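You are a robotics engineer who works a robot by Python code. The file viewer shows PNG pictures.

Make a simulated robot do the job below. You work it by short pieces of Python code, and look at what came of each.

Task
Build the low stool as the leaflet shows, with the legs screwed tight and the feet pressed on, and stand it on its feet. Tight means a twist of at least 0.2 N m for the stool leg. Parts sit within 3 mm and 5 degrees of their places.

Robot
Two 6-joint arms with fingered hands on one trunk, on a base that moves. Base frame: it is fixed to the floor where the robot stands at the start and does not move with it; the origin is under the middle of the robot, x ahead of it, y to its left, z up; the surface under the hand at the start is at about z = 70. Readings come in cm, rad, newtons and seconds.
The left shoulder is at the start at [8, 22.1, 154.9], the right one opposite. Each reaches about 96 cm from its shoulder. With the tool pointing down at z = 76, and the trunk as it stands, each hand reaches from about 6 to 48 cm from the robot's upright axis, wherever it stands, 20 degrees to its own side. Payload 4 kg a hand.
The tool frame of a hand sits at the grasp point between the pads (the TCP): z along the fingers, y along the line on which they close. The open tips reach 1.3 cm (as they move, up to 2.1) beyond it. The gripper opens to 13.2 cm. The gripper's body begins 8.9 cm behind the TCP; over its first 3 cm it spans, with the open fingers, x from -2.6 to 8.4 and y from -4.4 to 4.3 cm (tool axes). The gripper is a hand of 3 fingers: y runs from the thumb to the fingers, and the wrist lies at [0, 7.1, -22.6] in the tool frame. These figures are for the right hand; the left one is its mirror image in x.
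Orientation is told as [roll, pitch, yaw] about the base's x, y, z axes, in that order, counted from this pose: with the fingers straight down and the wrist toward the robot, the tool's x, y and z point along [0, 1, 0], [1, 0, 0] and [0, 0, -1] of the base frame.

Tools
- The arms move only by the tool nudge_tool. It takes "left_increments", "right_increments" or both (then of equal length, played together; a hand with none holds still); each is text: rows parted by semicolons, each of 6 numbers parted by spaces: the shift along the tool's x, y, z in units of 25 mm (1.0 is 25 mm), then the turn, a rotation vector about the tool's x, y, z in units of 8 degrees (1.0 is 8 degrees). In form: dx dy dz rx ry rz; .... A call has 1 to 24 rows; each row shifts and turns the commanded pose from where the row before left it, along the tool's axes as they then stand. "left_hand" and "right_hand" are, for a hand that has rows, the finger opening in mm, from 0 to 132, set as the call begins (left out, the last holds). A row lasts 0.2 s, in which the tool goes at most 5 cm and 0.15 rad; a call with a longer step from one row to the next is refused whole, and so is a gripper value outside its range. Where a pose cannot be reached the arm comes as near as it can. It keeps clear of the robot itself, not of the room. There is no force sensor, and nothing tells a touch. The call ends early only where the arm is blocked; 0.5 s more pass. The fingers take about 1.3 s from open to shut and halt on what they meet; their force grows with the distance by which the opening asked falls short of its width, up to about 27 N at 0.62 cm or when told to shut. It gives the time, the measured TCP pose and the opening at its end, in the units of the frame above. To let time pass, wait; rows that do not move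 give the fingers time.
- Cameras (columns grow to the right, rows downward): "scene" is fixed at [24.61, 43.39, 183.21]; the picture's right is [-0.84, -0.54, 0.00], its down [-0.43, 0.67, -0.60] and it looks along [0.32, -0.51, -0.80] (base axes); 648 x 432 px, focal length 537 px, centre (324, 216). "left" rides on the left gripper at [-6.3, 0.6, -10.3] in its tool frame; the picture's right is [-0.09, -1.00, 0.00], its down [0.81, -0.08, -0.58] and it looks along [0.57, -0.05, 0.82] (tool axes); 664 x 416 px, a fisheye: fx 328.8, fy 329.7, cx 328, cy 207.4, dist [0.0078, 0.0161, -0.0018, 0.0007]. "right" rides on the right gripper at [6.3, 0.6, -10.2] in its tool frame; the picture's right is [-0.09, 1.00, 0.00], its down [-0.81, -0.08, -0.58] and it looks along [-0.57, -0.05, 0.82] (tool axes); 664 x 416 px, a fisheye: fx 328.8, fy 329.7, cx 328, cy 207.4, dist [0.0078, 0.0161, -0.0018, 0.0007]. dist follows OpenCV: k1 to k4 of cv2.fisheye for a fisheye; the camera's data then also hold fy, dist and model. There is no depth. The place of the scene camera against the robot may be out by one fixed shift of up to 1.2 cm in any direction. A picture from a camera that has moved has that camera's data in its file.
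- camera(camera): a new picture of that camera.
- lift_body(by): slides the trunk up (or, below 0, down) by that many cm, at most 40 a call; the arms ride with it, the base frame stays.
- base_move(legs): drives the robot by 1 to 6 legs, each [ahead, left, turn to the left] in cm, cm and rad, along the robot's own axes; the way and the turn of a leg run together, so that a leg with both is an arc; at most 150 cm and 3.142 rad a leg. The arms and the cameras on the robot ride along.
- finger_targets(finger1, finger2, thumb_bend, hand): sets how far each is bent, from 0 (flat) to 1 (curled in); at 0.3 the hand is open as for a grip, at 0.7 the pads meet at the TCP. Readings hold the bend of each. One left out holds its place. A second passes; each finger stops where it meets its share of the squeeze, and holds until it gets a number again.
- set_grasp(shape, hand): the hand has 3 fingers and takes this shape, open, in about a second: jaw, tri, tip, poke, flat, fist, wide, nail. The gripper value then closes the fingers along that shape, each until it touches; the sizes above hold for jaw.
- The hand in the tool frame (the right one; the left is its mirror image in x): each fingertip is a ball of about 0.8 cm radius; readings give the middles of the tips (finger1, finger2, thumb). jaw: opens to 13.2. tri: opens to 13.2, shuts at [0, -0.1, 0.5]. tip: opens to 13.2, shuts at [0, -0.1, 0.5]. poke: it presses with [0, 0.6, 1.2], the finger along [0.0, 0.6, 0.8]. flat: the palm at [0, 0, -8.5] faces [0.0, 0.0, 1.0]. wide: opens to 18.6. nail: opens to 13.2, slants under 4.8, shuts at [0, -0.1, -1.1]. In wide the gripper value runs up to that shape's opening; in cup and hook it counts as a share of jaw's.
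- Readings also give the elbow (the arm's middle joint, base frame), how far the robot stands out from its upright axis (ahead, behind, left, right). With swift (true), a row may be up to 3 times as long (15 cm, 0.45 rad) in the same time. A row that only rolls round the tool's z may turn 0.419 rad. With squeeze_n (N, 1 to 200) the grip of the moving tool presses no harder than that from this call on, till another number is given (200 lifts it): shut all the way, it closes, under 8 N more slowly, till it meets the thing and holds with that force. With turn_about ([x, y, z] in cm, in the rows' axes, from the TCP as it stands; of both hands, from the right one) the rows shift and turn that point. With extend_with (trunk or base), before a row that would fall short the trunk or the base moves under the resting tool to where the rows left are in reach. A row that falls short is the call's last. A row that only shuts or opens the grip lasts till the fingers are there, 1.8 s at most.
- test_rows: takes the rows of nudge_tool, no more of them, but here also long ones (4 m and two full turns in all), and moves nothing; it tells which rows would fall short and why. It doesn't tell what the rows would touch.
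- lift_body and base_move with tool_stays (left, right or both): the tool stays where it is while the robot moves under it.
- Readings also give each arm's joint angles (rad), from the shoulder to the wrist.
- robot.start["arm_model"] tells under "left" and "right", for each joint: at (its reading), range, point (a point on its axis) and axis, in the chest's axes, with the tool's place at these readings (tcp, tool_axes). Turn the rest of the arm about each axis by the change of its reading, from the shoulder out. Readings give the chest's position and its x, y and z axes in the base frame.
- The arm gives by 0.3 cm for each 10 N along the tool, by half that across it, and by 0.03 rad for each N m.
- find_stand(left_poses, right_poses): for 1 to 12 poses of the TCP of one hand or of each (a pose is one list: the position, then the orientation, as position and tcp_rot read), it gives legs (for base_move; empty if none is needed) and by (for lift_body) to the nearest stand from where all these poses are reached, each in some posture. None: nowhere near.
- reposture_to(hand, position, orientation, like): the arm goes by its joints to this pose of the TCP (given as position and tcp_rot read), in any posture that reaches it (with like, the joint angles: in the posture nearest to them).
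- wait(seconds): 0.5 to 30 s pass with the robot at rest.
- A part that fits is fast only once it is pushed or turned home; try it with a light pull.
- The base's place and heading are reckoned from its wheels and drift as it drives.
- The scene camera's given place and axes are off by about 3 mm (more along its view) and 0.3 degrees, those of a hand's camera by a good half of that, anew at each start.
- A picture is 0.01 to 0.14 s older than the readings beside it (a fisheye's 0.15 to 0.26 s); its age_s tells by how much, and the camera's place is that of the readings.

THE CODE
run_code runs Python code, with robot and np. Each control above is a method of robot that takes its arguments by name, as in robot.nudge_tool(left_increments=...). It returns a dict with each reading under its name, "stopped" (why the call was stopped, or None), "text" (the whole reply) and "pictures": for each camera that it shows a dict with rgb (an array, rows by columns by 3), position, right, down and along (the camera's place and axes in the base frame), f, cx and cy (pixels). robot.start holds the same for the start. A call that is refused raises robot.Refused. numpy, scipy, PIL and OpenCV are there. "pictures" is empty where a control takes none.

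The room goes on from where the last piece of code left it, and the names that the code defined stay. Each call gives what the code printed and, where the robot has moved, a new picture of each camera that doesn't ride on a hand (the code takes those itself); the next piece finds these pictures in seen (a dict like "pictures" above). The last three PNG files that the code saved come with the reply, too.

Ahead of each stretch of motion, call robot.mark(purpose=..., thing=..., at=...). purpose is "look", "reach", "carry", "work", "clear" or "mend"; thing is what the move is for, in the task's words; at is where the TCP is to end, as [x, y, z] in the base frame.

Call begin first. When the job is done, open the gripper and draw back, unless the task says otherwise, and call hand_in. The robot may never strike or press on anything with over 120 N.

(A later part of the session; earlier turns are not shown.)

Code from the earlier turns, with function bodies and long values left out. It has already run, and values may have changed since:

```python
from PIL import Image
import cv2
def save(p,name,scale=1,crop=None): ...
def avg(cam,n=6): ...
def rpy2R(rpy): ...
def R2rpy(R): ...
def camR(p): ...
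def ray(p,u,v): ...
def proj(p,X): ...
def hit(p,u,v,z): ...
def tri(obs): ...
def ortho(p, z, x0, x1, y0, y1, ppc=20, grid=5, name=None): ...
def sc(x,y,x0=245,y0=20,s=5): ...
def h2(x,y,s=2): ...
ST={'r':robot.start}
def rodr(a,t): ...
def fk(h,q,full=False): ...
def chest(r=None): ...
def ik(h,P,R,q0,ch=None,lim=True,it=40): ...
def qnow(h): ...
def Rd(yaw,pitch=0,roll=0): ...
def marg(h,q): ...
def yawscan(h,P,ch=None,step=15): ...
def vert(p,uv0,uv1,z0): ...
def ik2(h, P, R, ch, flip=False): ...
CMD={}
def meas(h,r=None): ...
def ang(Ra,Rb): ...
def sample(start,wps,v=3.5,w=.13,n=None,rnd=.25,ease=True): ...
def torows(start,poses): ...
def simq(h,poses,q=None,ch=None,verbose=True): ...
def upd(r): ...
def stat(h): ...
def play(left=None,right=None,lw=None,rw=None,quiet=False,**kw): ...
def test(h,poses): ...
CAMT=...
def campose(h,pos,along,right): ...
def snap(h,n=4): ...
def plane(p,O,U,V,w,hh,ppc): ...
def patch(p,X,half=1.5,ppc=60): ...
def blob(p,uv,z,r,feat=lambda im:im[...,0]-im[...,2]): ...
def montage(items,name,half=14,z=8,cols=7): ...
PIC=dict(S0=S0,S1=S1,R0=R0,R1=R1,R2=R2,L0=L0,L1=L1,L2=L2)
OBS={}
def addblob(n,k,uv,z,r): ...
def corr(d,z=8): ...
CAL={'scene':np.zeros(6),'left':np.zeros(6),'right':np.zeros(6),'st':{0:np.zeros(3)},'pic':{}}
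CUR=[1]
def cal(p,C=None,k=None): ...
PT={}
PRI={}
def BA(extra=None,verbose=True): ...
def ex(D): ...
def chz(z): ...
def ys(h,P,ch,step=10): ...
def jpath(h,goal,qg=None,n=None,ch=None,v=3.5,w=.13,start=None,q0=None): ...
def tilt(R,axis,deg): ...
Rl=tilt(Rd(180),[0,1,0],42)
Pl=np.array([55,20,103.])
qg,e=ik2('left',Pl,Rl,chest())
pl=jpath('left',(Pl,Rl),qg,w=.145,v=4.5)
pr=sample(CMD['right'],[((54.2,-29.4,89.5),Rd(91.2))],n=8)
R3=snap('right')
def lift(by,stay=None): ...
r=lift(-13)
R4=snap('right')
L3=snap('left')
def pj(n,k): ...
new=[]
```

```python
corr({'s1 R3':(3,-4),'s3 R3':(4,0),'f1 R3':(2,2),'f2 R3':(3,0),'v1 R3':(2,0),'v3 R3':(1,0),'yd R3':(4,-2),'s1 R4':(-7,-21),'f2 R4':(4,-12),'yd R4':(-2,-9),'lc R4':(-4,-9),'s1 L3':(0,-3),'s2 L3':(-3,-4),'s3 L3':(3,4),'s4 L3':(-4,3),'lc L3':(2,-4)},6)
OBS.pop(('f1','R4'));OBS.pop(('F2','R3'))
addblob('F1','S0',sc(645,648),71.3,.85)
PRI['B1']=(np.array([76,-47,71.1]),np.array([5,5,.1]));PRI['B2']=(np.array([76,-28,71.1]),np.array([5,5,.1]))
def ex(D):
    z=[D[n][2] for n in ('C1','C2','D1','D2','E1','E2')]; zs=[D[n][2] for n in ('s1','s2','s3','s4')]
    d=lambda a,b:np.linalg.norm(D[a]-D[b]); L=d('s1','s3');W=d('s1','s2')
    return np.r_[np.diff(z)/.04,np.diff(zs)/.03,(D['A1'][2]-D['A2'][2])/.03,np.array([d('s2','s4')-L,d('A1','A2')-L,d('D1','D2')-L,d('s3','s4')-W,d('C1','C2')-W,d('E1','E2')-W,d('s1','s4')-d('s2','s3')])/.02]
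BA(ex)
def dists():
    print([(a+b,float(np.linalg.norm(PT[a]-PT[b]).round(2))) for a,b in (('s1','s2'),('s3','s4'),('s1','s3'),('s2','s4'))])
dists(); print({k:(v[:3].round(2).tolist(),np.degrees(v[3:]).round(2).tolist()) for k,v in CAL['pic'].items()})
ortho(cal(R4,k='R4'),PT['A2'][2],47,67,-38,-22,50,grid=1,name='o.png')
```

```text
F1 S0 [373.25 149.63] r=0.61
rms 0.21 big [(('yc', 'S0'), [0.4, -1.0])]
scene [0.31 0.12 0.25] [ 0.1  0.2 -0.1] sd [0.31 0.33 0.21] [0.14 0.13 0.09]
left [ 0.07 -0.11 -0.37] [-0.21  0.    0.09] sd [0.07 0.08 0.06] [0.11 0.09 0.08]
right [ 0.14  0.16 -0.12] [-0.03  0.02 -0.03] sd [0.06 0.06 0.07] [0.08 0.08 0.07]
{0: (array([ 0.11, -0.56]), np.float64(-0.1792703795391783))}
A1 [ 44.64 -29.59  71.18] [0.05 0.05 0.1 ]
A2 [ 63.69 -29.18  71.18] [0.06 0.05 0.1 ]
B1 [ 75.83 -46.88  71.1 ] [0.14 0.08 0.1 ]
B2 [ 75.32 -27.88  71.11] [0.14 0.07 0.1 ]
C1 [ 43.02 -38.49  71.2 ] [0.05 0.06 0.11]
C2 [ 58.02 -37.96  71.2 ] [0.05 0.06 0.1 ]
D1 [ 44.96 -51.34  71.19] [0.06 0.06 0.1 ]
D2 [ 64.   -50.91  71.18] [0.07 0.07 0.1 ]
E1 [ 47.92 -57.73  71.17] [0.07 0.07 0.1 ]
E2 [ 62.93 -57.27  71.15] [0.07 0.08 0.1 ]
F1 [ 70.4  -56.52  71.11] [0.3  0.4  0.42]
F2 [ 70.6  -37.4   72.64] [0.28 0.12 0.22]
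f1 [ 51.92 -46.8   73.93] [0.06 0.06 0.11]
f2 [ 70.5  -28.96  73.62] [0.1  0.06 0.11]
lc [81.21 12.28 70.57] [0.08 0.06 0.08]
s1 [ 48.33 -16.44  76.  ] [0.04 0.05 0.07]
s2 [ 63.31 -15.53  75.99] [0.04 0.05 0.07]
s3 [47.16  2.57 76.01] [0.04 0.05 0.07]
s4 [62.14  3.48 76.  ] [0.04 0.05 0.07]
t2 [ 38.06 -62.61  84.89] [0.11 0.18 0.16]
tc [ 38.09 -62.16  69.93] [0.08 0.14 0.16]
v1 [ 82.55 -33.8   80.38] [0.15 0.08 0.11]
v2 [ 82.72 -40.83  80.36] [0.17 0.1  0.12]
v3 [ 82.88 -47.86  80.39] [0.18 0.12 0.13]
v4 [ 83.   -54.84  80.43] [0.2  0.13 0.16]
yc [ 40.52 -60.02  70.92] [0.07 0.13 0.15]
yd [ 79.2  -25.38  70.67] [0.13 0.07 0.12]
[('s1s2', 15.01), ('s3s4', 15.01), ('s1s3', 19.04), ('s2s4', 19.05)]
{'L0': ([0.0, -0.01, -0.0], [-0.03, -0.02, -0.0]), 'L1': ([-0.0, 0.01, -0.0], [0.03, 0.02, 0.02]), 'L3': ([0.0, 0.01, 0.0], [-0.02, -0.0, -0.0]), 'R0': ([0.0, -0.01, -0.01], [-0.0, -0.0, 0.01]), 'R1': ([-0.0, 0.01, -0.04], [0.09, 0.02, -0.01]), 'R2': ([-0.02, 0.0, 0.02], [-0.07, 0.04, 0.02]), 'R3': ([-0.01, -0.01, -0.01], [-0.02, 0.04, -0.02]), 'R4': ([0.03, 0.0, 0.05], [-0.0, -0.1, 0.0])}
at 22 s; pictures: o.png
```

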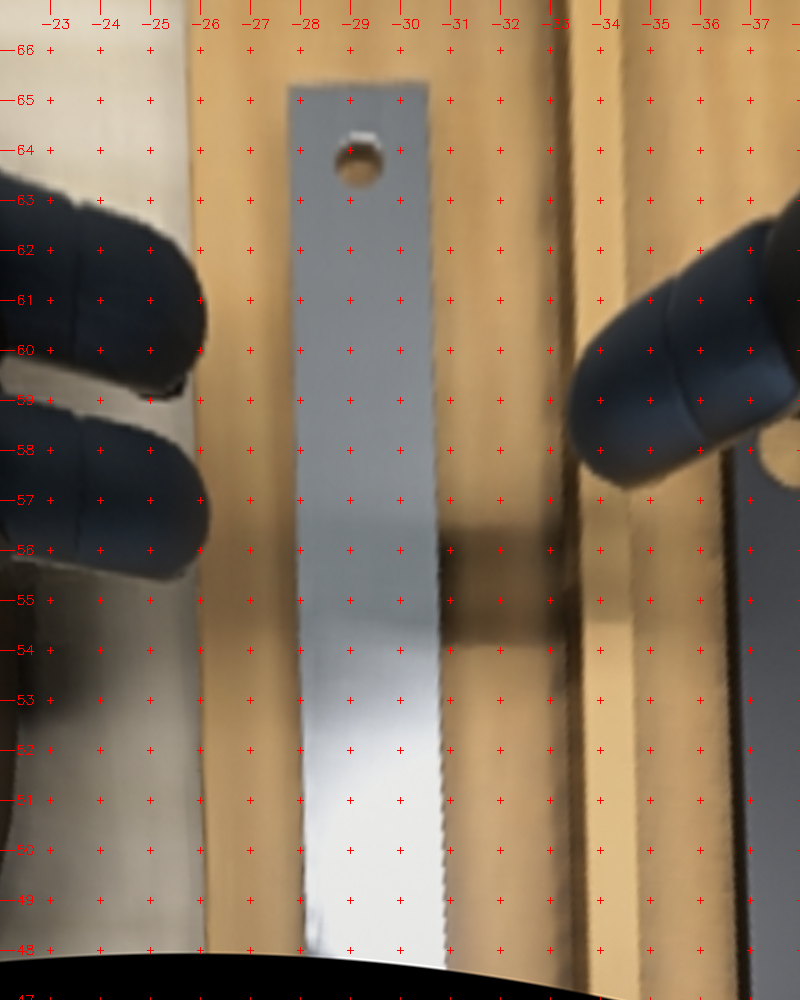

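```python
def toolhit(p,u,v,ax,val,k=None):
    q=cal(p); P,R=p['tool']; o=R.T@(q['position']-P); d=R.T@ray(q,u,v); return o+d*(val-o[ax])/d[ax]
def tproj(p,X):
    P,R=p['tool']; return proj(cal(p),np.asarray(X)@R.T+P)
for u,x in [((490,417),0),((388,487),0),((195,575),0),((820,333),1.2),((950,350),1.2),((815,448),-1.2),((930,470),-1.2)]: print(toolhit(R4,*h2(*u),0,x))
def overlay(p,name,pts=(),crop=(200,100,500,300),s=5,tips=True):
    im=np.array(Image.fromarray(p['rgb']).crop(crop).resize(((crop[2]-crop[0])*s,(crop[3]-crop[1])*s),Image.BICUBIC)); o=np.array(crop[:2])
    f=lambda u:tuple(int(round(x)) for x in (np.array(u)+.5-o)*s-.5)
    if tips:
        for t in p['tips']:
            u=tproj(p,t); d=np.linalg.norm(t-CAMT[p['hand']][0]); cv2.circle(im,f(u),int(.8/d*329*s),(0,255,0),1)
    for u in np.reshape(pts,(-1,2)): cv2.circle(im,f(u),1,(255,0,0),-1)
    save(im,name)
overlay(R4,'r.png')
```

```text
[ 0.   -2.89 -1.14]
[ 0.   -4.27 -2.89]
[ 0.   -7.22 -4.85]
[ 1.2   2.75 -1.25]
[ 1.2   4.68 -2.02]
[-1.2   2.79 -1.15]
[-1.2   4.72 -2.02]
at 22 s; pictures: r.png
```

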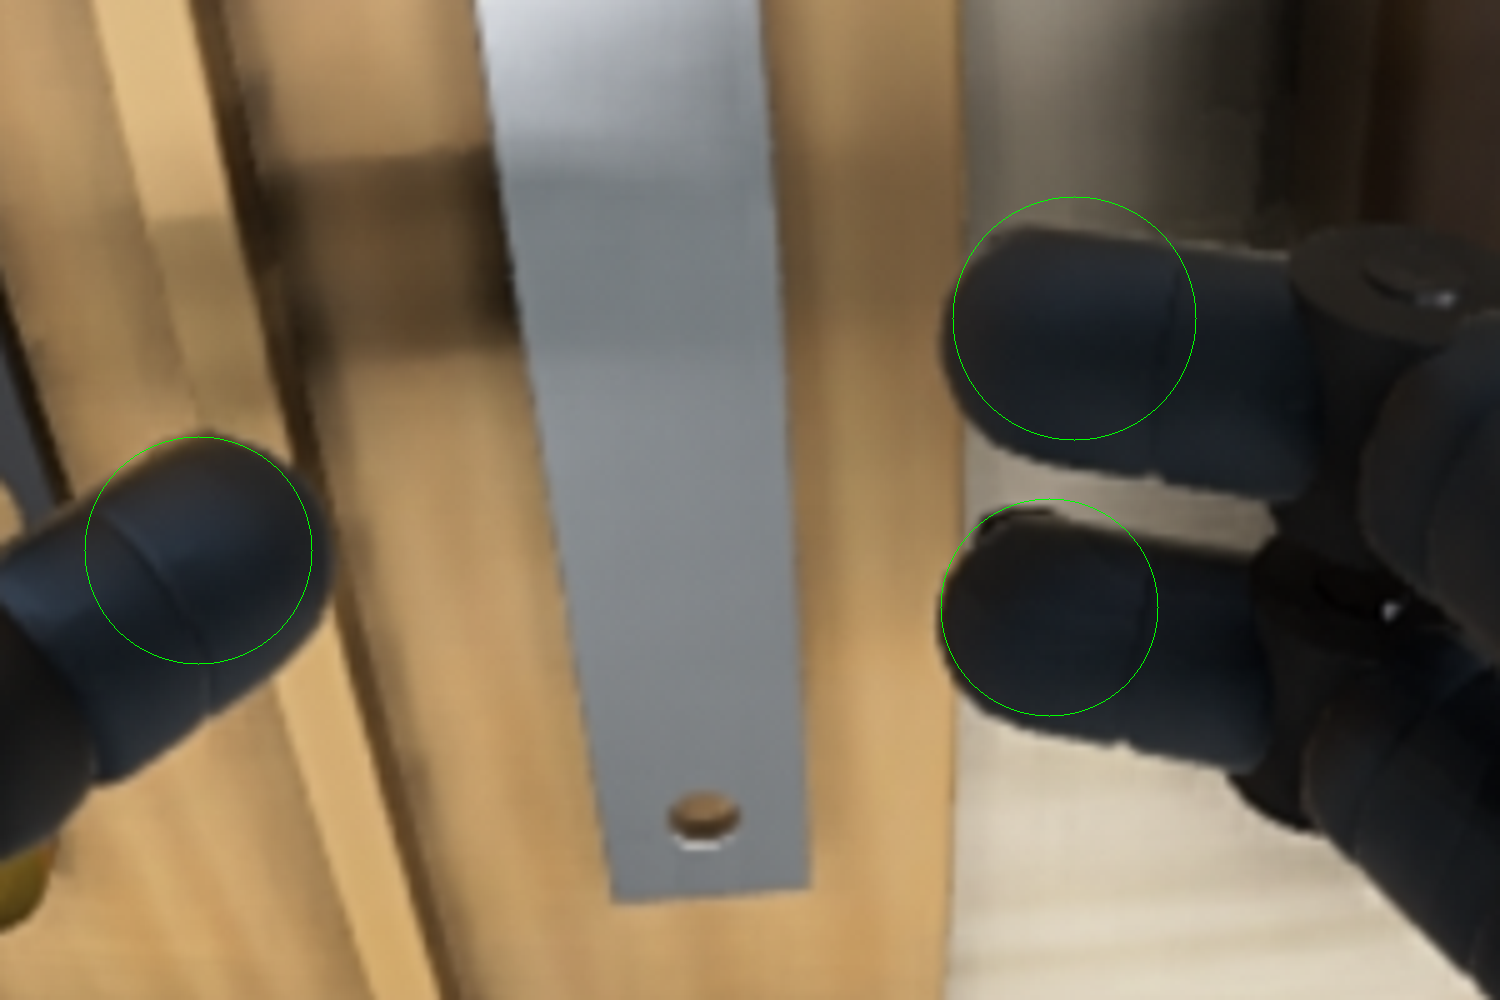

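```python
Rg=Rd(91.5)
robot.mark(purpose='reach',thing='first steel bar',at=[54.18,-29.18,70.5])
pr=sample(CMD['right'],[((54.18,-29.18,73),Rg),((54.18,-29.18,71.2),Rg)],v=1.2)+sample(((54.18,-29.18,71.2),Rg),[((54.18,-29.18,70.45),Rg)],n=3)
r=play(right=pr,rw=36); print(r['right_fingertips'],r['right_bend'])
R5=snap('right');PIC['R5']=R5; save(R5,'r.png',2)
```

```text
right t=24.2 [ 54.33 -29.23  70.62] [-0.23 -0.06 91.27] w 3.71 | meas-cmd [ 0.15 -0.05  0.17] [ 0.06 -0.23 -0.23] chest [20.07, -24.29, 142.09]
[[1.14, 2.63, -1.02], [-1.13, 2.66, -1.15], [0.04, -2.7, -1.16]] [0.64, 0.64, 0.48]
at 24 s; pictures: scene, r.png
```

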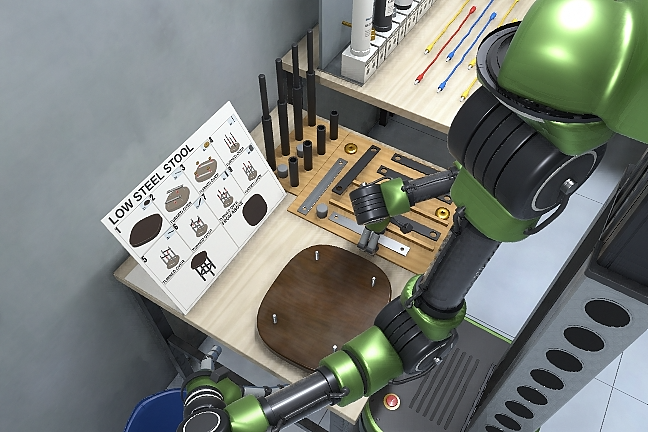

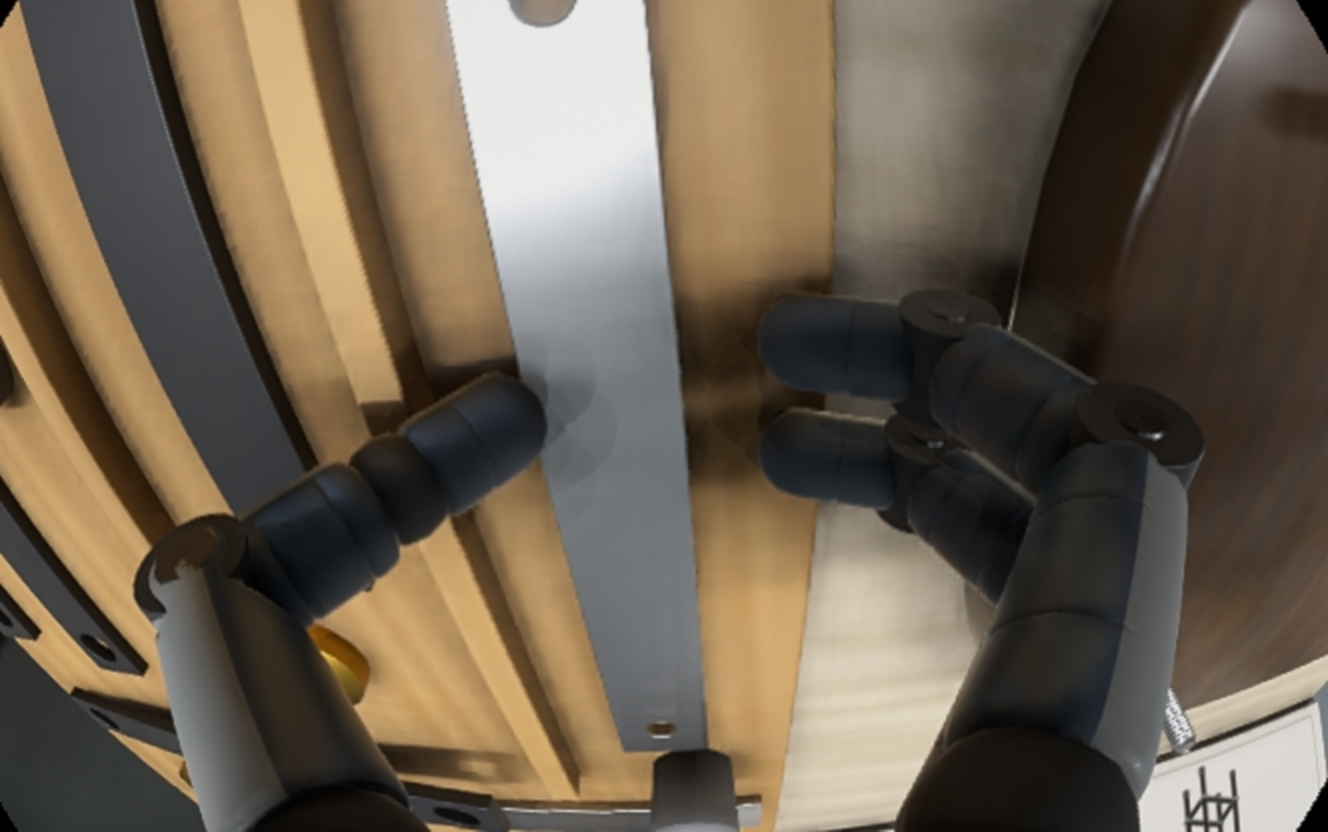

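```python
ortho(cal(R5),71.18,47,67,-38,-22,50,grid=1,name='o.png')
S2=snap('scene'); save(S2,'s.png',6,(320,190,440,280)); L4=snap('left'); save(L4,'l.png',6,(230,130,420,250))
```

```text
at 24 s; pictures: o.png, s.png, l.png
```

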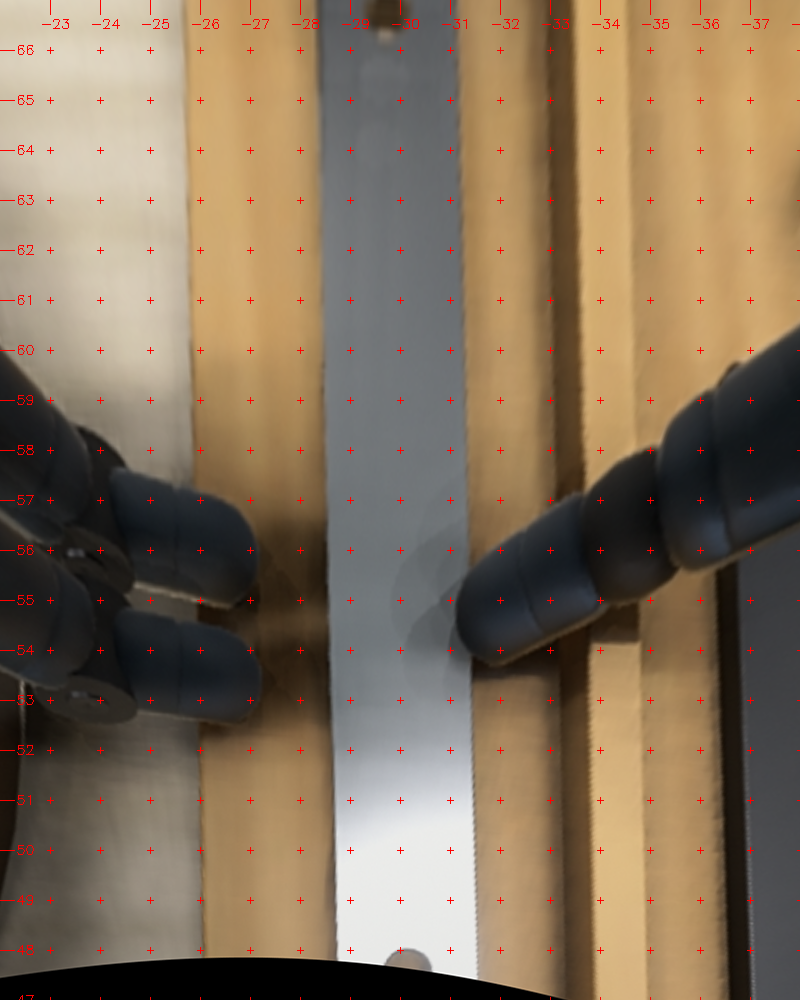

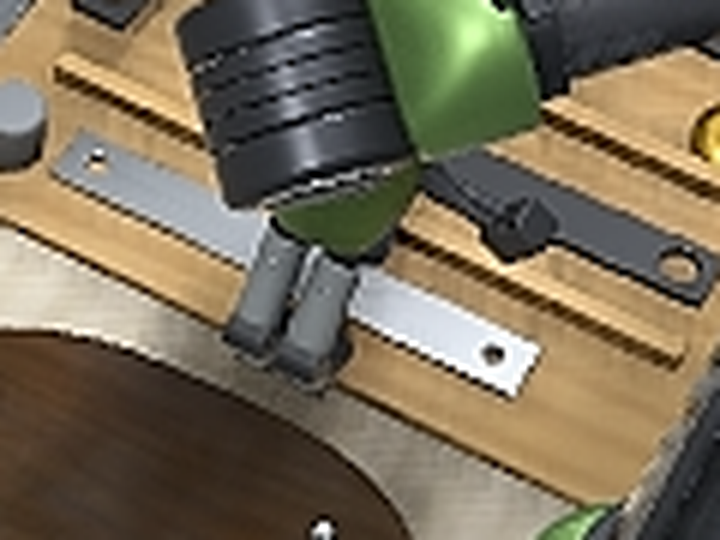

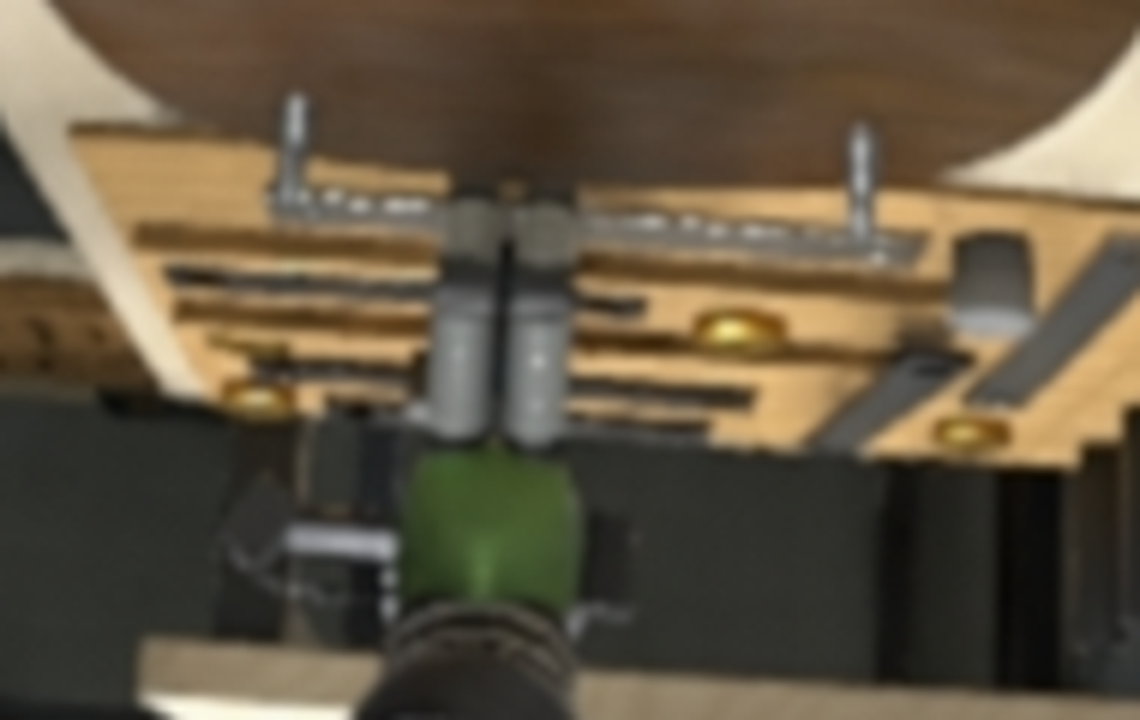

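```python
robot.mark(purpose='mend',thing='first steel bar, which has shifted',at=[57,-29.18,70.45])
pr=sample(CMD['right'],[((54.5,-29.18,71.2),Rg),((56.7,-29.18,71.2),Rg),((56.95,-29.18,70.4),Rg)],v=.8)
r=play(right=pr); print(r['right_fingertips'],r['right_bend'])
R6=snap('right'); ortho(cal(R6),71.18,49,70,-38,-22,50,grid=1,name='o.png')
```

```text
right t=26.0 [ 57.06 -29.19  70.7 ] [-0.23  0.06 91.27] w 3.62 | meas-cmd [ 0.11 -0.01  0.3 ] [-0.05 -0.23 -0.23] chest [20.04, -24.3, 142.09]
[[1.14, 2.63, -1.02], [-1.13, 2.66, -1.15], [0.04, -2.7, -1.16]] [0.64, 0.64, 0.48]
at 26 s; pictures: scene, o.png
```

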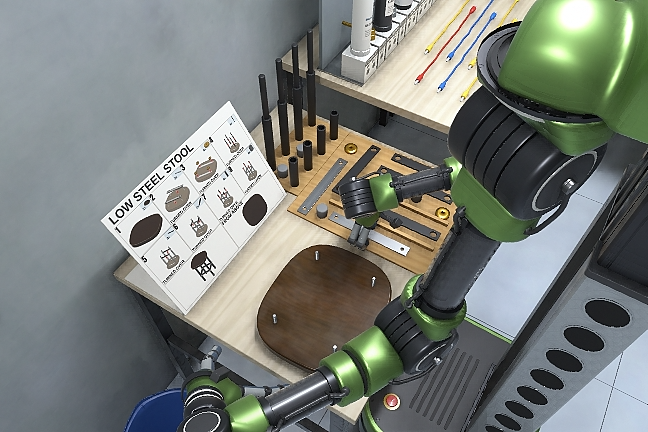

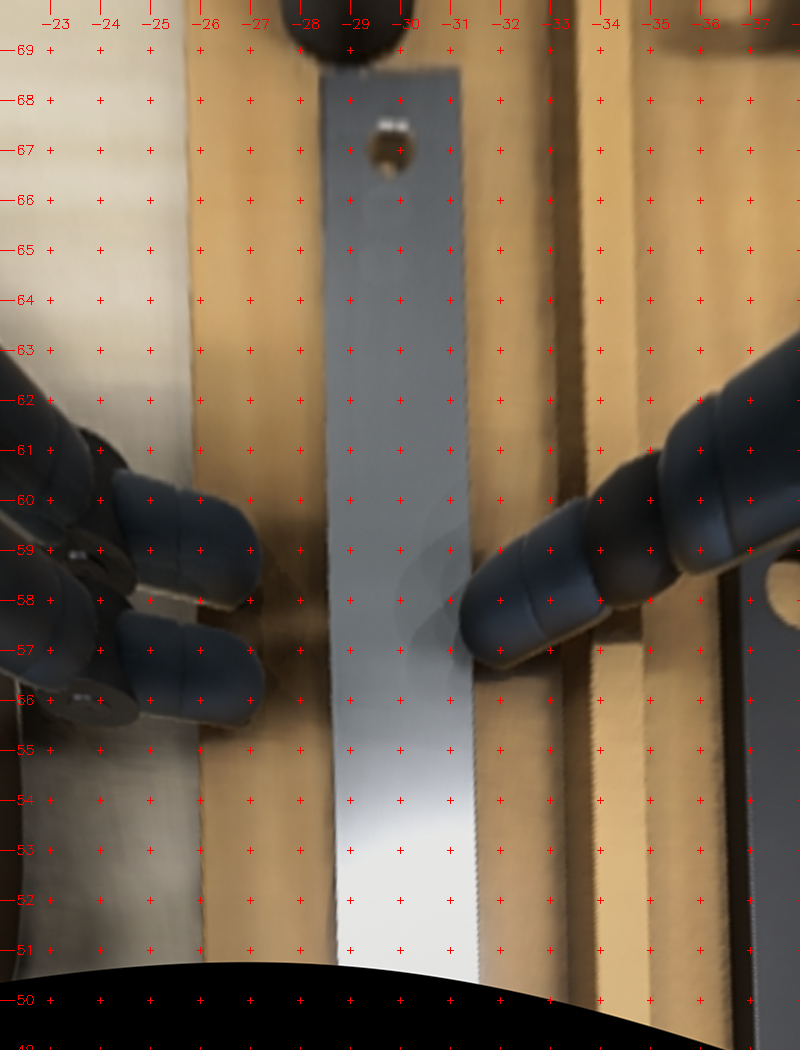

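```python
PIC['R6']=R6
robot.mark(purpose='reach',thing='first steel bar',at=[57,-29.18,70.5])
r=play(right=[CMD['right']],rw=0,squeeze_n=7); print(r['right_fingertips'],r['right_bend'])
R7=snap('right'); ortho(cal(R7),71.35,49,70,-38,-22,50,grid=1,name='o.png')
```

```text
right t=27.9 [ 57.08 -29.17  70.66] [-0.17  0.23 91.21] w 2.26 | meas-cmd [0.13 0.01 0.26] [-0.23 -0.18 -0.28] chest [20.05, -24.29, 142.07]
[[1.18, 1.1, -1.12], [-1.17, 1.26, -1.21], [0.04, -2.64, -1.24]] [0.73, 0.73, 0.48]
at 28 s; pictures: scene, o.png
```

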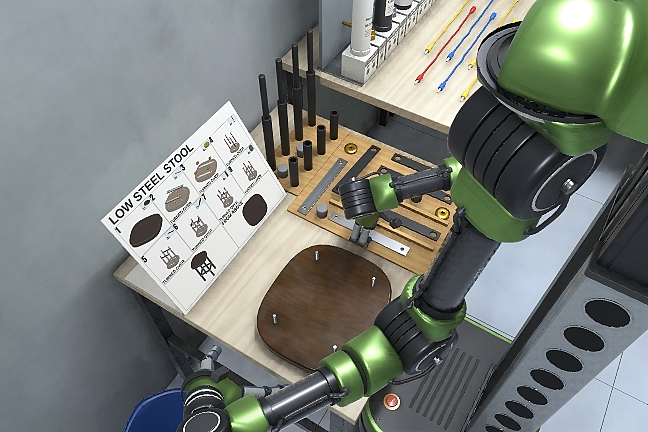

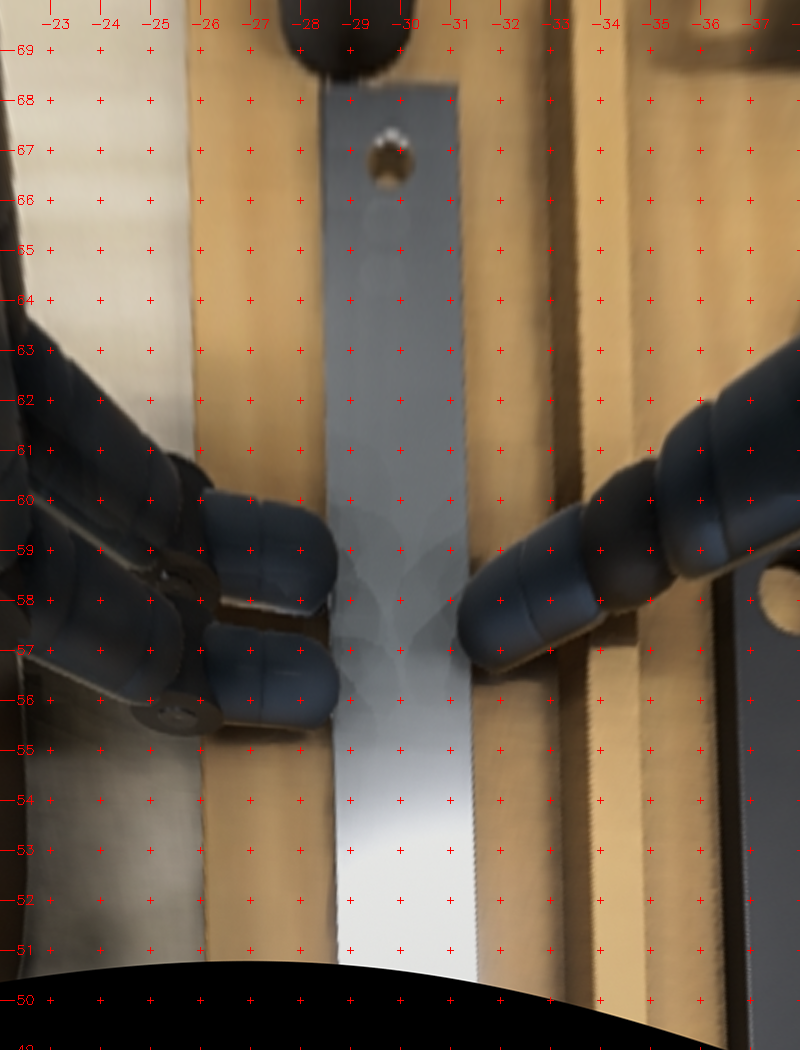

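```python
PIC['R7']=R7
robot.mark(purpose='carry',thing='first steel bar',at=[56.95,-29.18,76])
r=play(right=sample(CMD['right'],[((56.95,-29.18,76),Rg)],v=.8)); print(r['right_fingertips'],r['right_bend'])
R8=snap('right'); save(R8,'r.png',2); L5=snap('left'); save(L5,'l.png',6,(230,130,420,250))
ortho(cal(R8),meas('right')[0][2]+.69,49,70,-38,-22,50,grid=1,name='o.png')
```

```text
right t=30.1 [ 57.09 -29.16  76.18] [-0.17 -0.23 91.33] w 0.02 | meas-cmd [0.14 0.02 0.18] [ 0.23 -0.17 -0.17] chest [20.11, -24.28, 142.07]
[[1.2, 0.25, -1.19], [-1.2, 0.21, -1.18], [0.01, -0.7, -1.28]] [0.77, 0.77, 0.6]
at 30 s; pictures: scene, r.png, l.png, o.png
```

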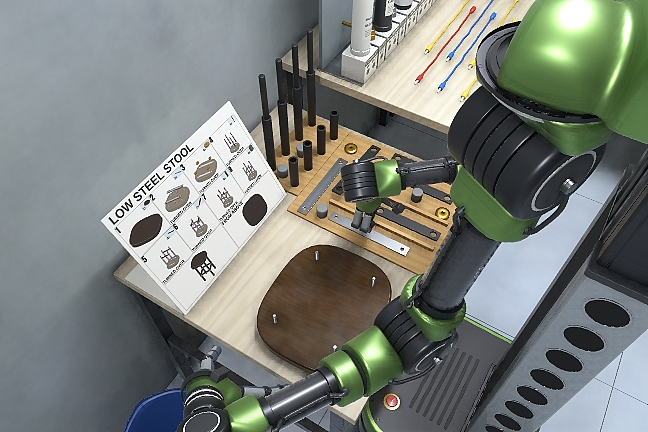

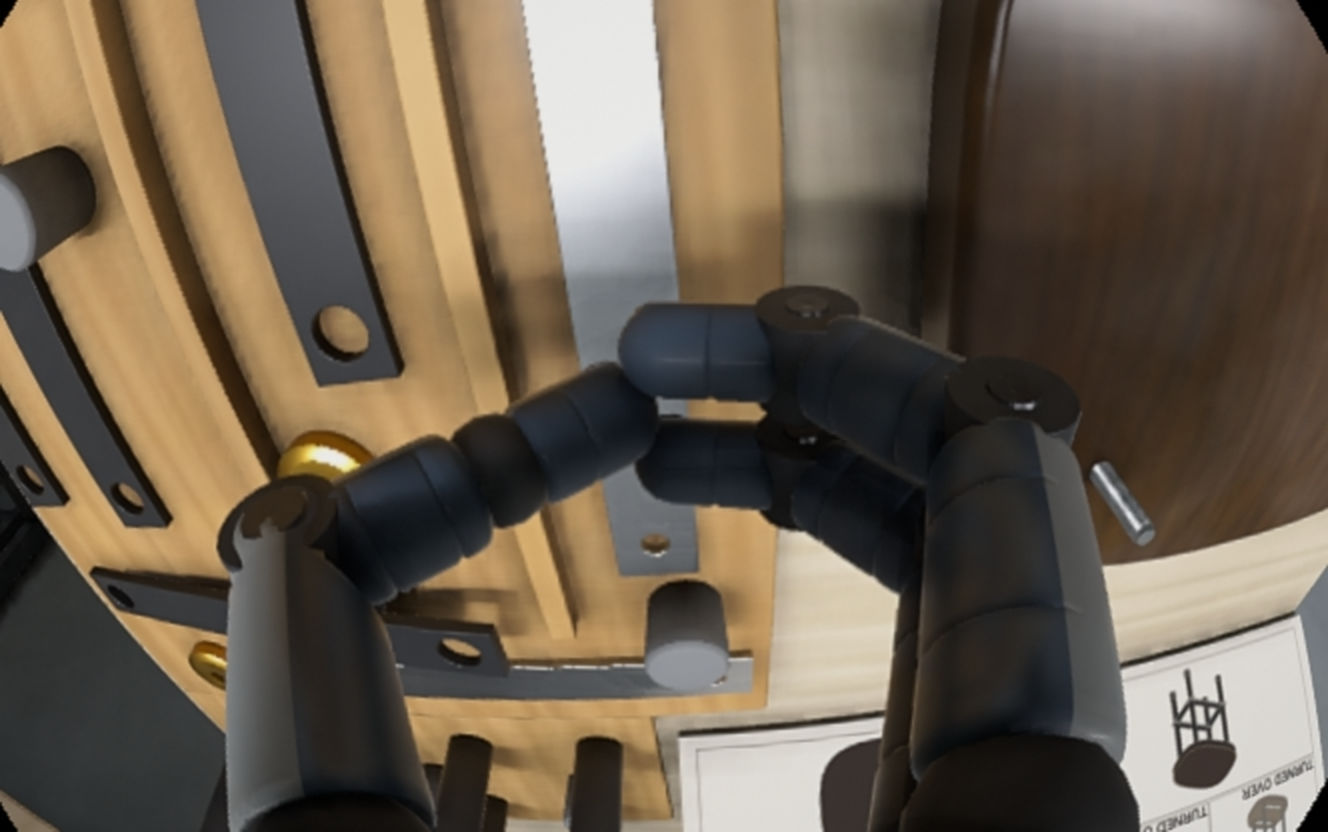

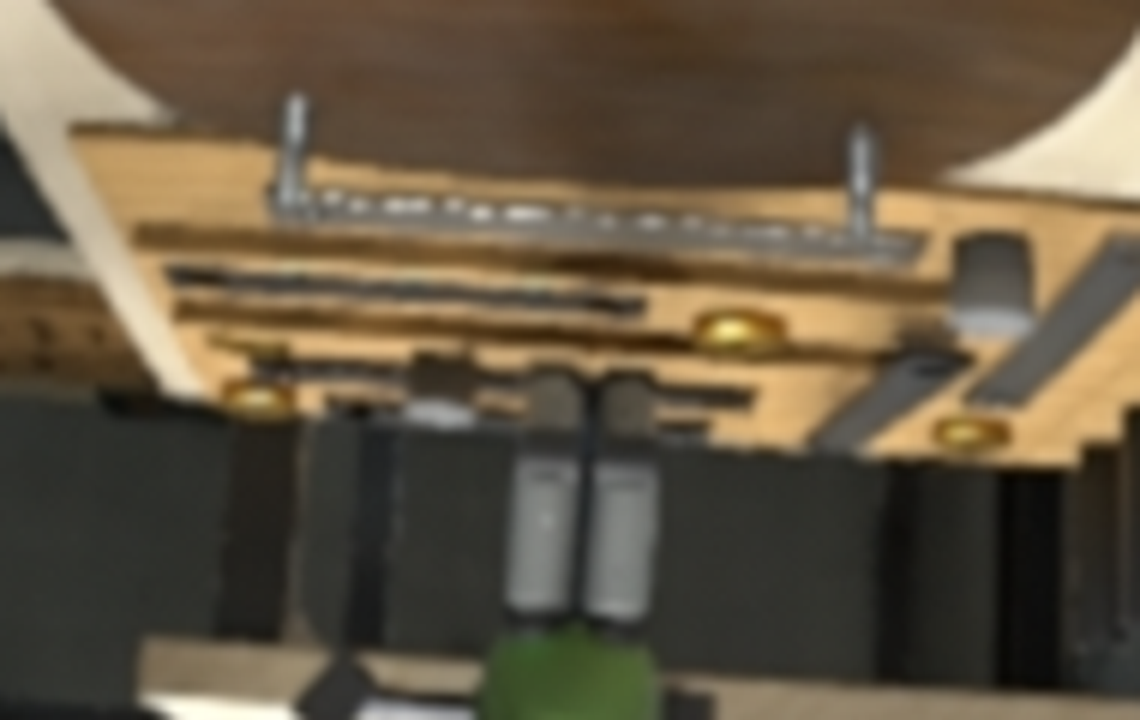

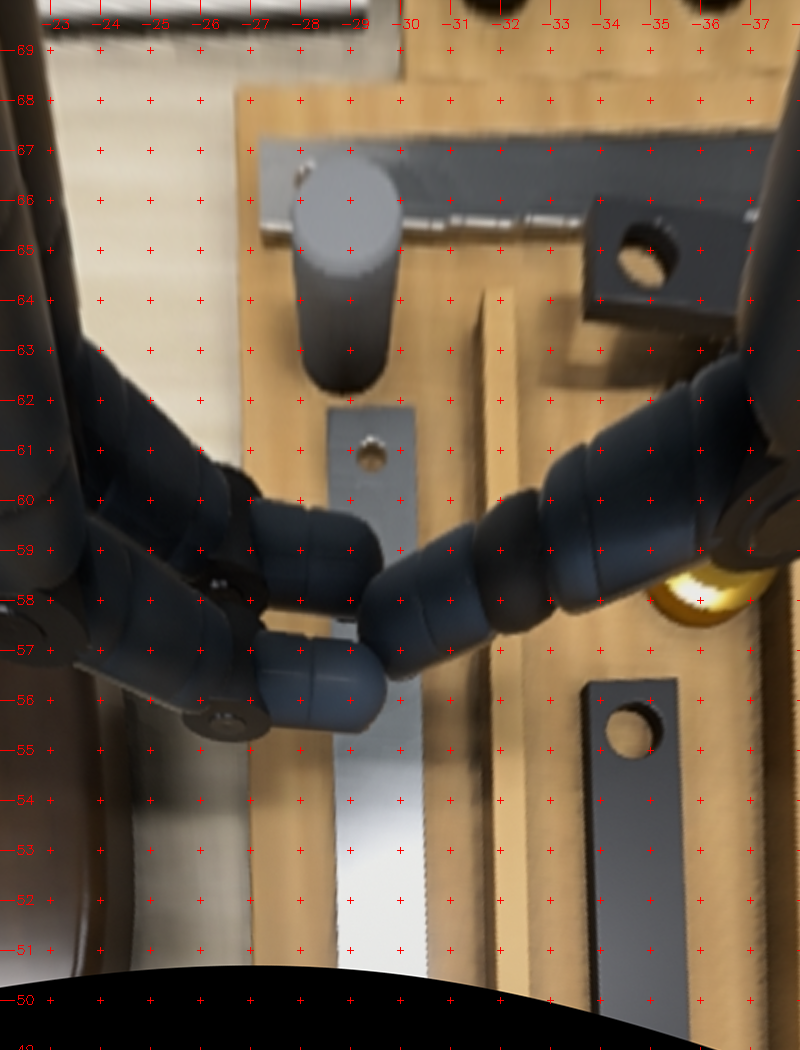

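```python
PIC['R8']=R8; new=[]
for n,k in [('C2','R8'),('D2','R8'),('E2','R8')]: addblob(n,k,pj(n,k),71.2,.85); new.append((n,k))
for n,k in [('s2','R8'),('f2','R8'),('yd','R8'),('lc','R8'),('s2','R5'),('D2','R5'),('s2','R7'),('C2','R7'),('D2','R7')]: OBS[(n,k)]=pj(n,k); new.append((n,k))
for k in ('R5','R6','R7','R8'): OBS[('A2b',k)]=pj(np.array([66.65,-29.78,71.3]),k); new.append(('A2b',k))
montage([(n+' '+k,PIC[k],OBS[(n,k)]) for n,k in new],'m1.png',half=20,z=6,cols=6)
overlay(R7,'r.png',crop=(230,130,430,270),s=7)
```

```text
C2 R8 [171.67 164.51] r=0.73
D2 R8 [ 64.79 247.15] r=0.54
E2 R8 [ 16.01 237.77] r=0.50
at 30 s; pictures: m1.png, r.png
```

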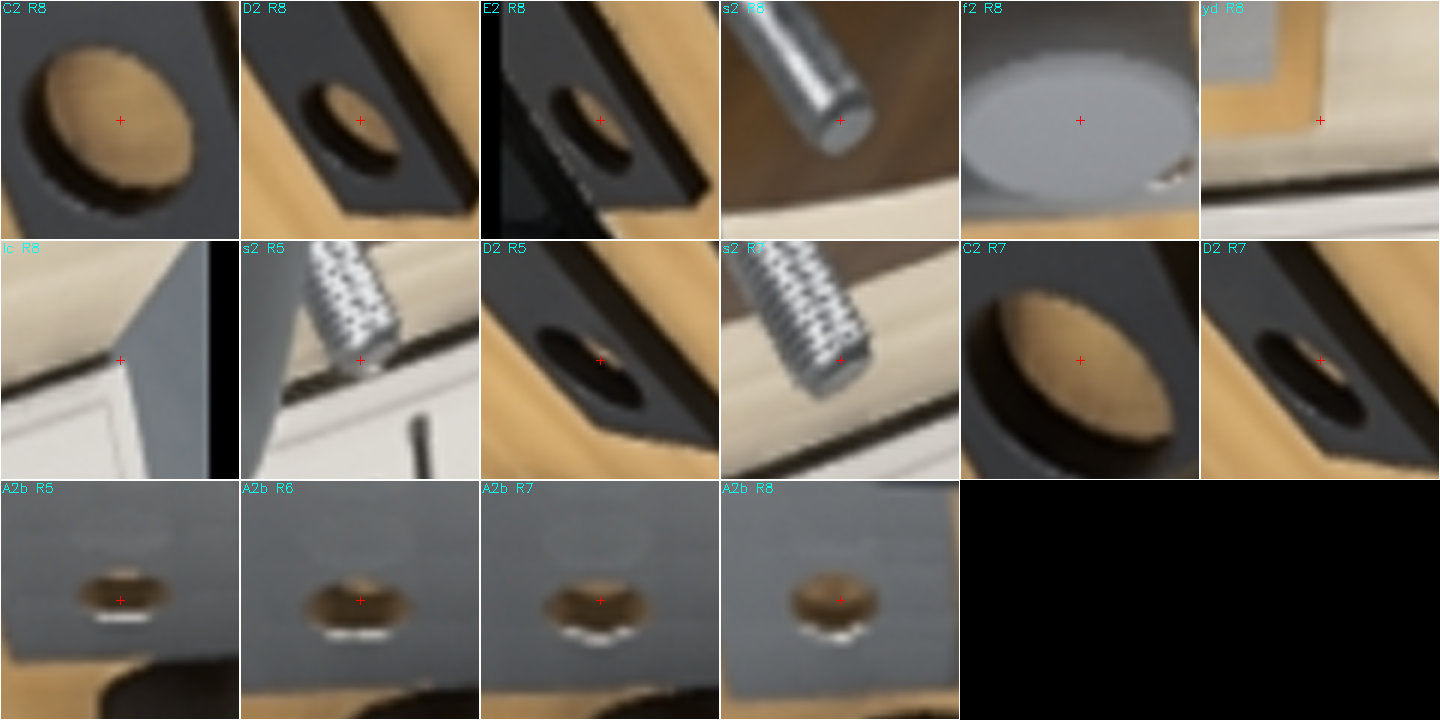

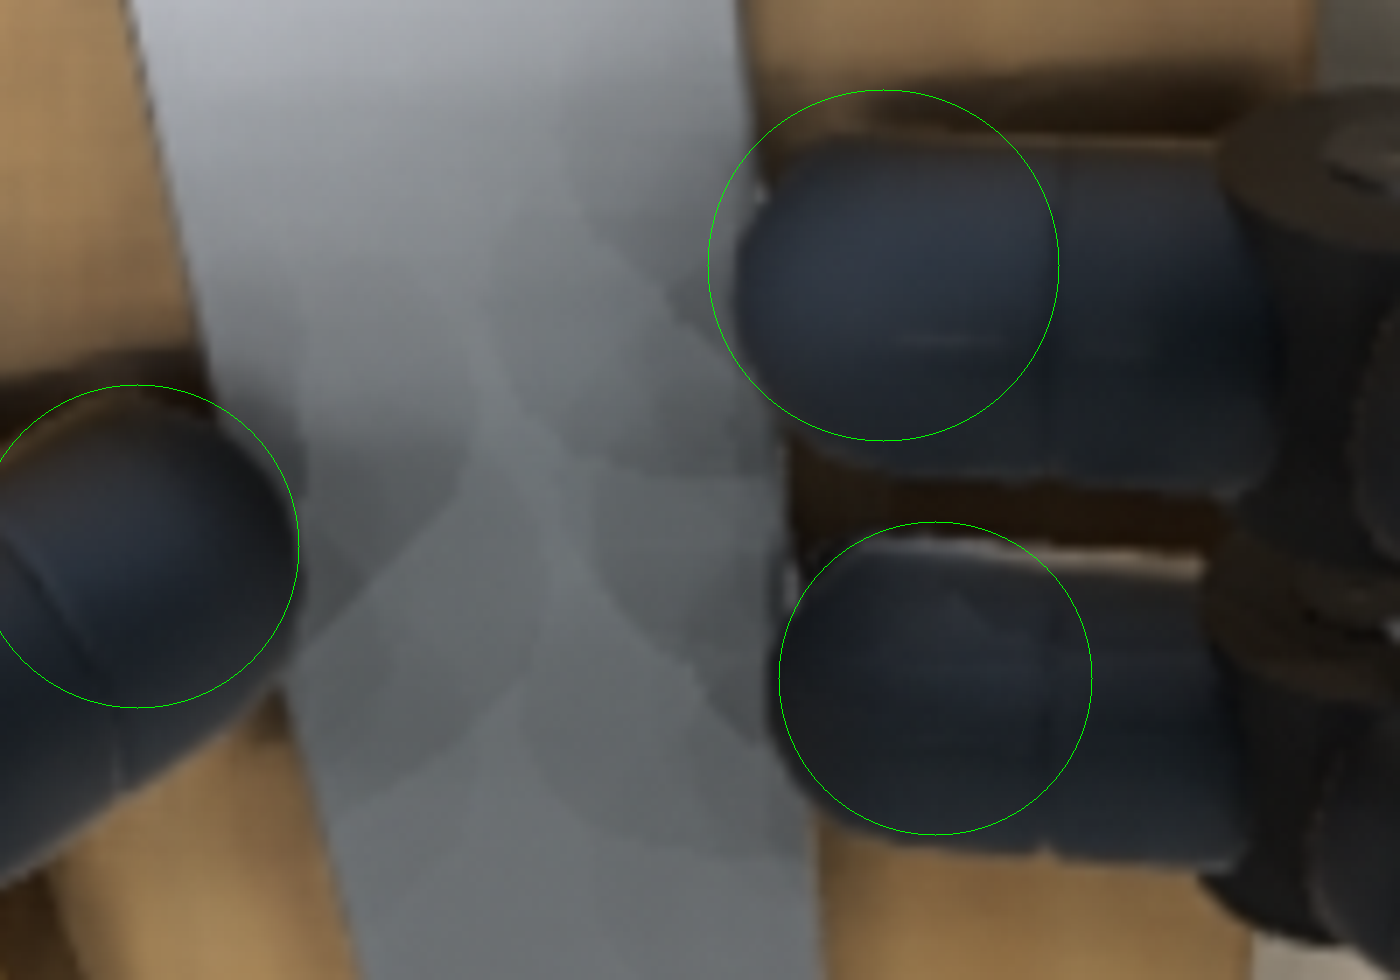

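```python
corr({'s2 R8':(3,9),'f2 R8':(1,9),'yd R8':(-1,9),'lc R8':(0,2),'s2 R5':(7,5),'D2 R5':(0,-8),'s2 R7':(1,17),'C2 R7':(5,8),'D2 R7':(5,2),'A2b R5':(3,-5),'A2b R6':(-1,7),'A2b R7':(-3,8),'A2b R8':(-6,3)},6)
OBS[('A2c','R8')]=OBS.pop(('A2b','R8'))
u=proj(cal(R5),[47.55,-30.14,71.18]); OBS[('A1b','R5')]=u; PRI['A1b']=(np.array([47.55,-30.14,71.3]),np.array([1,1,.3]))
import inspect
SGP=[.04,.0014]
def BA(extra=None,verbose=True,show=None):
    from scipy.sparse import lil_matrix
    cnt={}
    for n,k in OBS: cnt[n]=cnt.get(n,0)+1
    names=sorted(n for n in cnt if cnt[n]>=2 or n in PRI)
    obs=[(n,k) for n,k in OBS if n in names]; ks=sorted({k for n,k in obs}); hk=[k for k in ks if 'hand' in PIC[k]]; sts=[s for s in CAL['st'] if s!=CUR[0]]
    for n in names:
        if n not in PT: PT[n]=tri([(cal(PIC[k]),*OBS[(a,k)]) for a,k in obs if a==n])[0] if n not in PRI else np.array(PRI[n][0],float)
    x=np.r_[CAL['scene'],CAL['left'],CAL['right'],np.ravel([CAL['st'][s] for s in sts]),np.ravel([CAL['pic'].get(k,np.zeros(6)) for k in hk]),np.ravel([PT[n] for n in names])]
    sg=np.r_[[.8]*3,[.006]*3,([.15]*3+[.003]*3)*2,[1,1,.01]*len(sts),([SGP[0]]*3+[SGP[1]]*3)*len(hk)]; n0=len(sg); o0=18+3*len(sts)
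    byk={k:np.array([i for i,(n,kk) in enumerate(obs) if kk==k]) for k in ks}; pi=np.array([names.index(n) for n,k in obs]); U=np.array([OBS[o] for o in obs])
    def un(x):
        C={'scene':x[:6],'left':x[6:12],'right':x[12:18],'st':{s:x[18+3*i:21+3*i] for i,s in enumerate(sts)}}
        C['pic']={k:x[o0+6*i:o0+6*i+6] for i,k in enumerate(hk)}; return C,x[n0:].reshape(-1,3)
    def rk(x,k): C,X=un(x); return proj(cal(PIC[k],C,k),X[pi[byk[k]]])-U[byk[k]]
    def pri(x):
        D=dict(zip(names,x[n0:].reshape(-1,3))); return np.r_[np.ravel([(D[n]-PRI[n][0])/PRI[n][1] for n in PRI if n in D]),extra(D) if extra else []]
    for it in range(7):
        Hs=np.zeros((len(x),len(x)));g=np.zeros(len(x)); r=np.zeros((len(obs),2))
        for k in ks:
            p=PIC[k]; h=p.get('hand','scene'); b={'scene':0,'left':6,'right':12}[h]; ii=list(range(b,b+6))
            if h!='scene':
                j=o0+6*hk.index(k); ii+=range(j,j+6)
                if p['stand']!=CUR[0]: j=18+3*sts.index(p['stand']); ii+=range(j,j+3)
            r0=rk(x,k); r[byk[k]]=r0; J=np.zeros((len(r0),2,len(x)))
            for j in ii: y=x.copy(); y[j]+=1e-5; J[:,:,j]=(rk(y,k)-r0)/1e-5
            for a in range(3):
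                y=x.copy(); y[n0+a::3]+=1e-5; J[np.arange(len(r0)),:,n0+3*pi[byk[k]]+a]=(rk(y,k)-r0)/1e-5
            w=1/.4/(1+(r0**2).sum(1)/.16/9)**.5; J=(J*w[:,None,None]).reshape(-1,len(x)); Hs+=J.T@J; g+=J.T@(r0*w[:,None]).ravel()
        Hs[np.arange(n0),np.arange(n0)]+=1/sg**2; g[:n0]+=x[:n0]/sg**2
        r0=pri(x); J=np.zeros((len(r0),len(x)))
        for j in range(n0,len(x)): y=x.copy(); y[j]+=1e-5; J[:,j]=(pri(y)-r0)/1e-5
        Hs+=J.T@J; g+=J.T@r0; dx=np.linalg.solve(Hs+1e-6*np.eye(len(x)),-g); x=x+dx
        if np.abs(dx).max()<1e-3: break
    C,X=un(x); CAL.update(C); PT.update(zip(names,X)); sd=np.sqrt(np.diag(np.linalg.inv(Hs+1e-6*np.eye(len(x)))))
    print('rms',np.sqrt((r**2).mean()).round(2),'big',[(o,rr.round(1).tolist()) for o,rr in zip(obs,r) if np.linalg.norm(rr)>1])
    if verbose:
        for i,h in enumerate(('scene','left','right')): print(h,C[h][:3],np.degrees(C[h][3:]),'sd',sd[6*i:6*i+3],np.degrees(sd[6*i+3:6*i+6]))
    for i,n in enumerate(names):
        if show is None or n in show: print(n,X[i],sd[n0+3*i:n0+3*i+3])
ex0=ex
def ex(D): return np.r_[ex0(D),(np.linalg.norm(D['A1b']-D['A2b'])-np.linalg.norm(D['s1']-D['s3']))/.03,(D['A1b'][2]-D['A2'][2])/.02,(D['A2b'][2]-D['A2'][2])/.02]
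BA(ex,show=['A2','A1b','A2b','C2','yd','yc','s1','s2','s3','s4','f2','tc']); dists()
print({k:(v[:3].round(2).tolist(),np.degrees(v[3:]).round(2).tolist()) for k,v in CAL['pic'].items()})
ortho(cal(R8,k='R8'),PT['A2'][2],50,72,-38,-22,50,grid=1,name='o.png')
```

```text
rms 0.19 big [(('yc', 'S0'), [0.4, -1.0])]
scene [0.4  0.04 0.43] [ 0.05  0.18 -0.05] sd [0.31 0.34 0.22] [0.14 0.13 0.1 ]
left [ 0.09 -0.12 -0.34] [-0.19 -0.01  0.06] sd [0.07 0.08 0.07] [0.11 0.1  0.09]
right [ 0.14  0.09 -0.05] [-0.07  0.03 -0.01] sd [0.06 0.06 0.07] [0.08 0.08 0.08]
A1b [ 47.6  -30.15  71.22] [0.05 0.06 0.08]
A2 [ 63.63 -29.16  71.22] [0.06 0.06 0.08]
A2b [ 66.63 -29.79  71.23] [0.07 0.06 0.08]
C2 [ 58.01 -37.94  71.09] [0.06 0.06 0.09]
f2 [ 70.41 -28.93  73.65] [0.11 0.06 0.1 ]
s1 [ 48.32 -16.45  75.99] [0.05 0.05 0.08]
s2 [ 63.3  -15.54  75.99] [0.05 0.06 0.07]
s3 [47.16  2.53 76.  ] [0.05 0.05 0.07]
s4 [62.13  3.45 75.99] [0.05 0.06 0.07]
tc [ 38.08 -62.17  69.79] [0.09 0.15 0.16]
yc [ 40.51 -60.02  70.79] [0.08 0.14 0.15]
yd [ 79.1  -25.38  70.73] [0.13 0.07 0.11]
[('s1s2', 15.0), ('s3s4', 15.0), ('s1s3', 19.02), ('s2s4', 19.02)]
{'L0': ([0.01, -0.03, -0.01], [-0.05, -0.03, -0.0]), 'L1': ([-0.01, 0.01, -0.01], [0.04, 0.04, 0.03]), 'L3': ([0.0, 0.01, 0.01], [-0.05, -0.01, -0.02]), 'R0': ([-0.0, -0.01, -0.03], [0.02, -0.0, -0.0]), 'R1': ([-0.0, 0.02, -0.04], [0.12, -0.03, -0.01]), 'R2': ([-0.03, 0.01, 0.05], [-0.06, 0.02, 0.01]), 'R3': ([-0.02, -0.01, -0.0], [-0.01, 0.03, -0.03]), 'R4': ([0.04, 0.01, 0.11], [0.01, -0.12, -0.0]), 'R5': ([0.05, -0.03, 0.01], [-0.07, -0.05, 0.01]), 'R6': ([-0.02, -0.0, -0.03], [-0.0, 0.04, -0.01]), 'R7': ([-0.05, 0.01, -0.01], [-0.06, 0.05, -0.0]), 'R8': ([0.03, 0.0, -0.05], [0.08, 0.03, 0.05])}
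at 30 s; pictures: o.png
```

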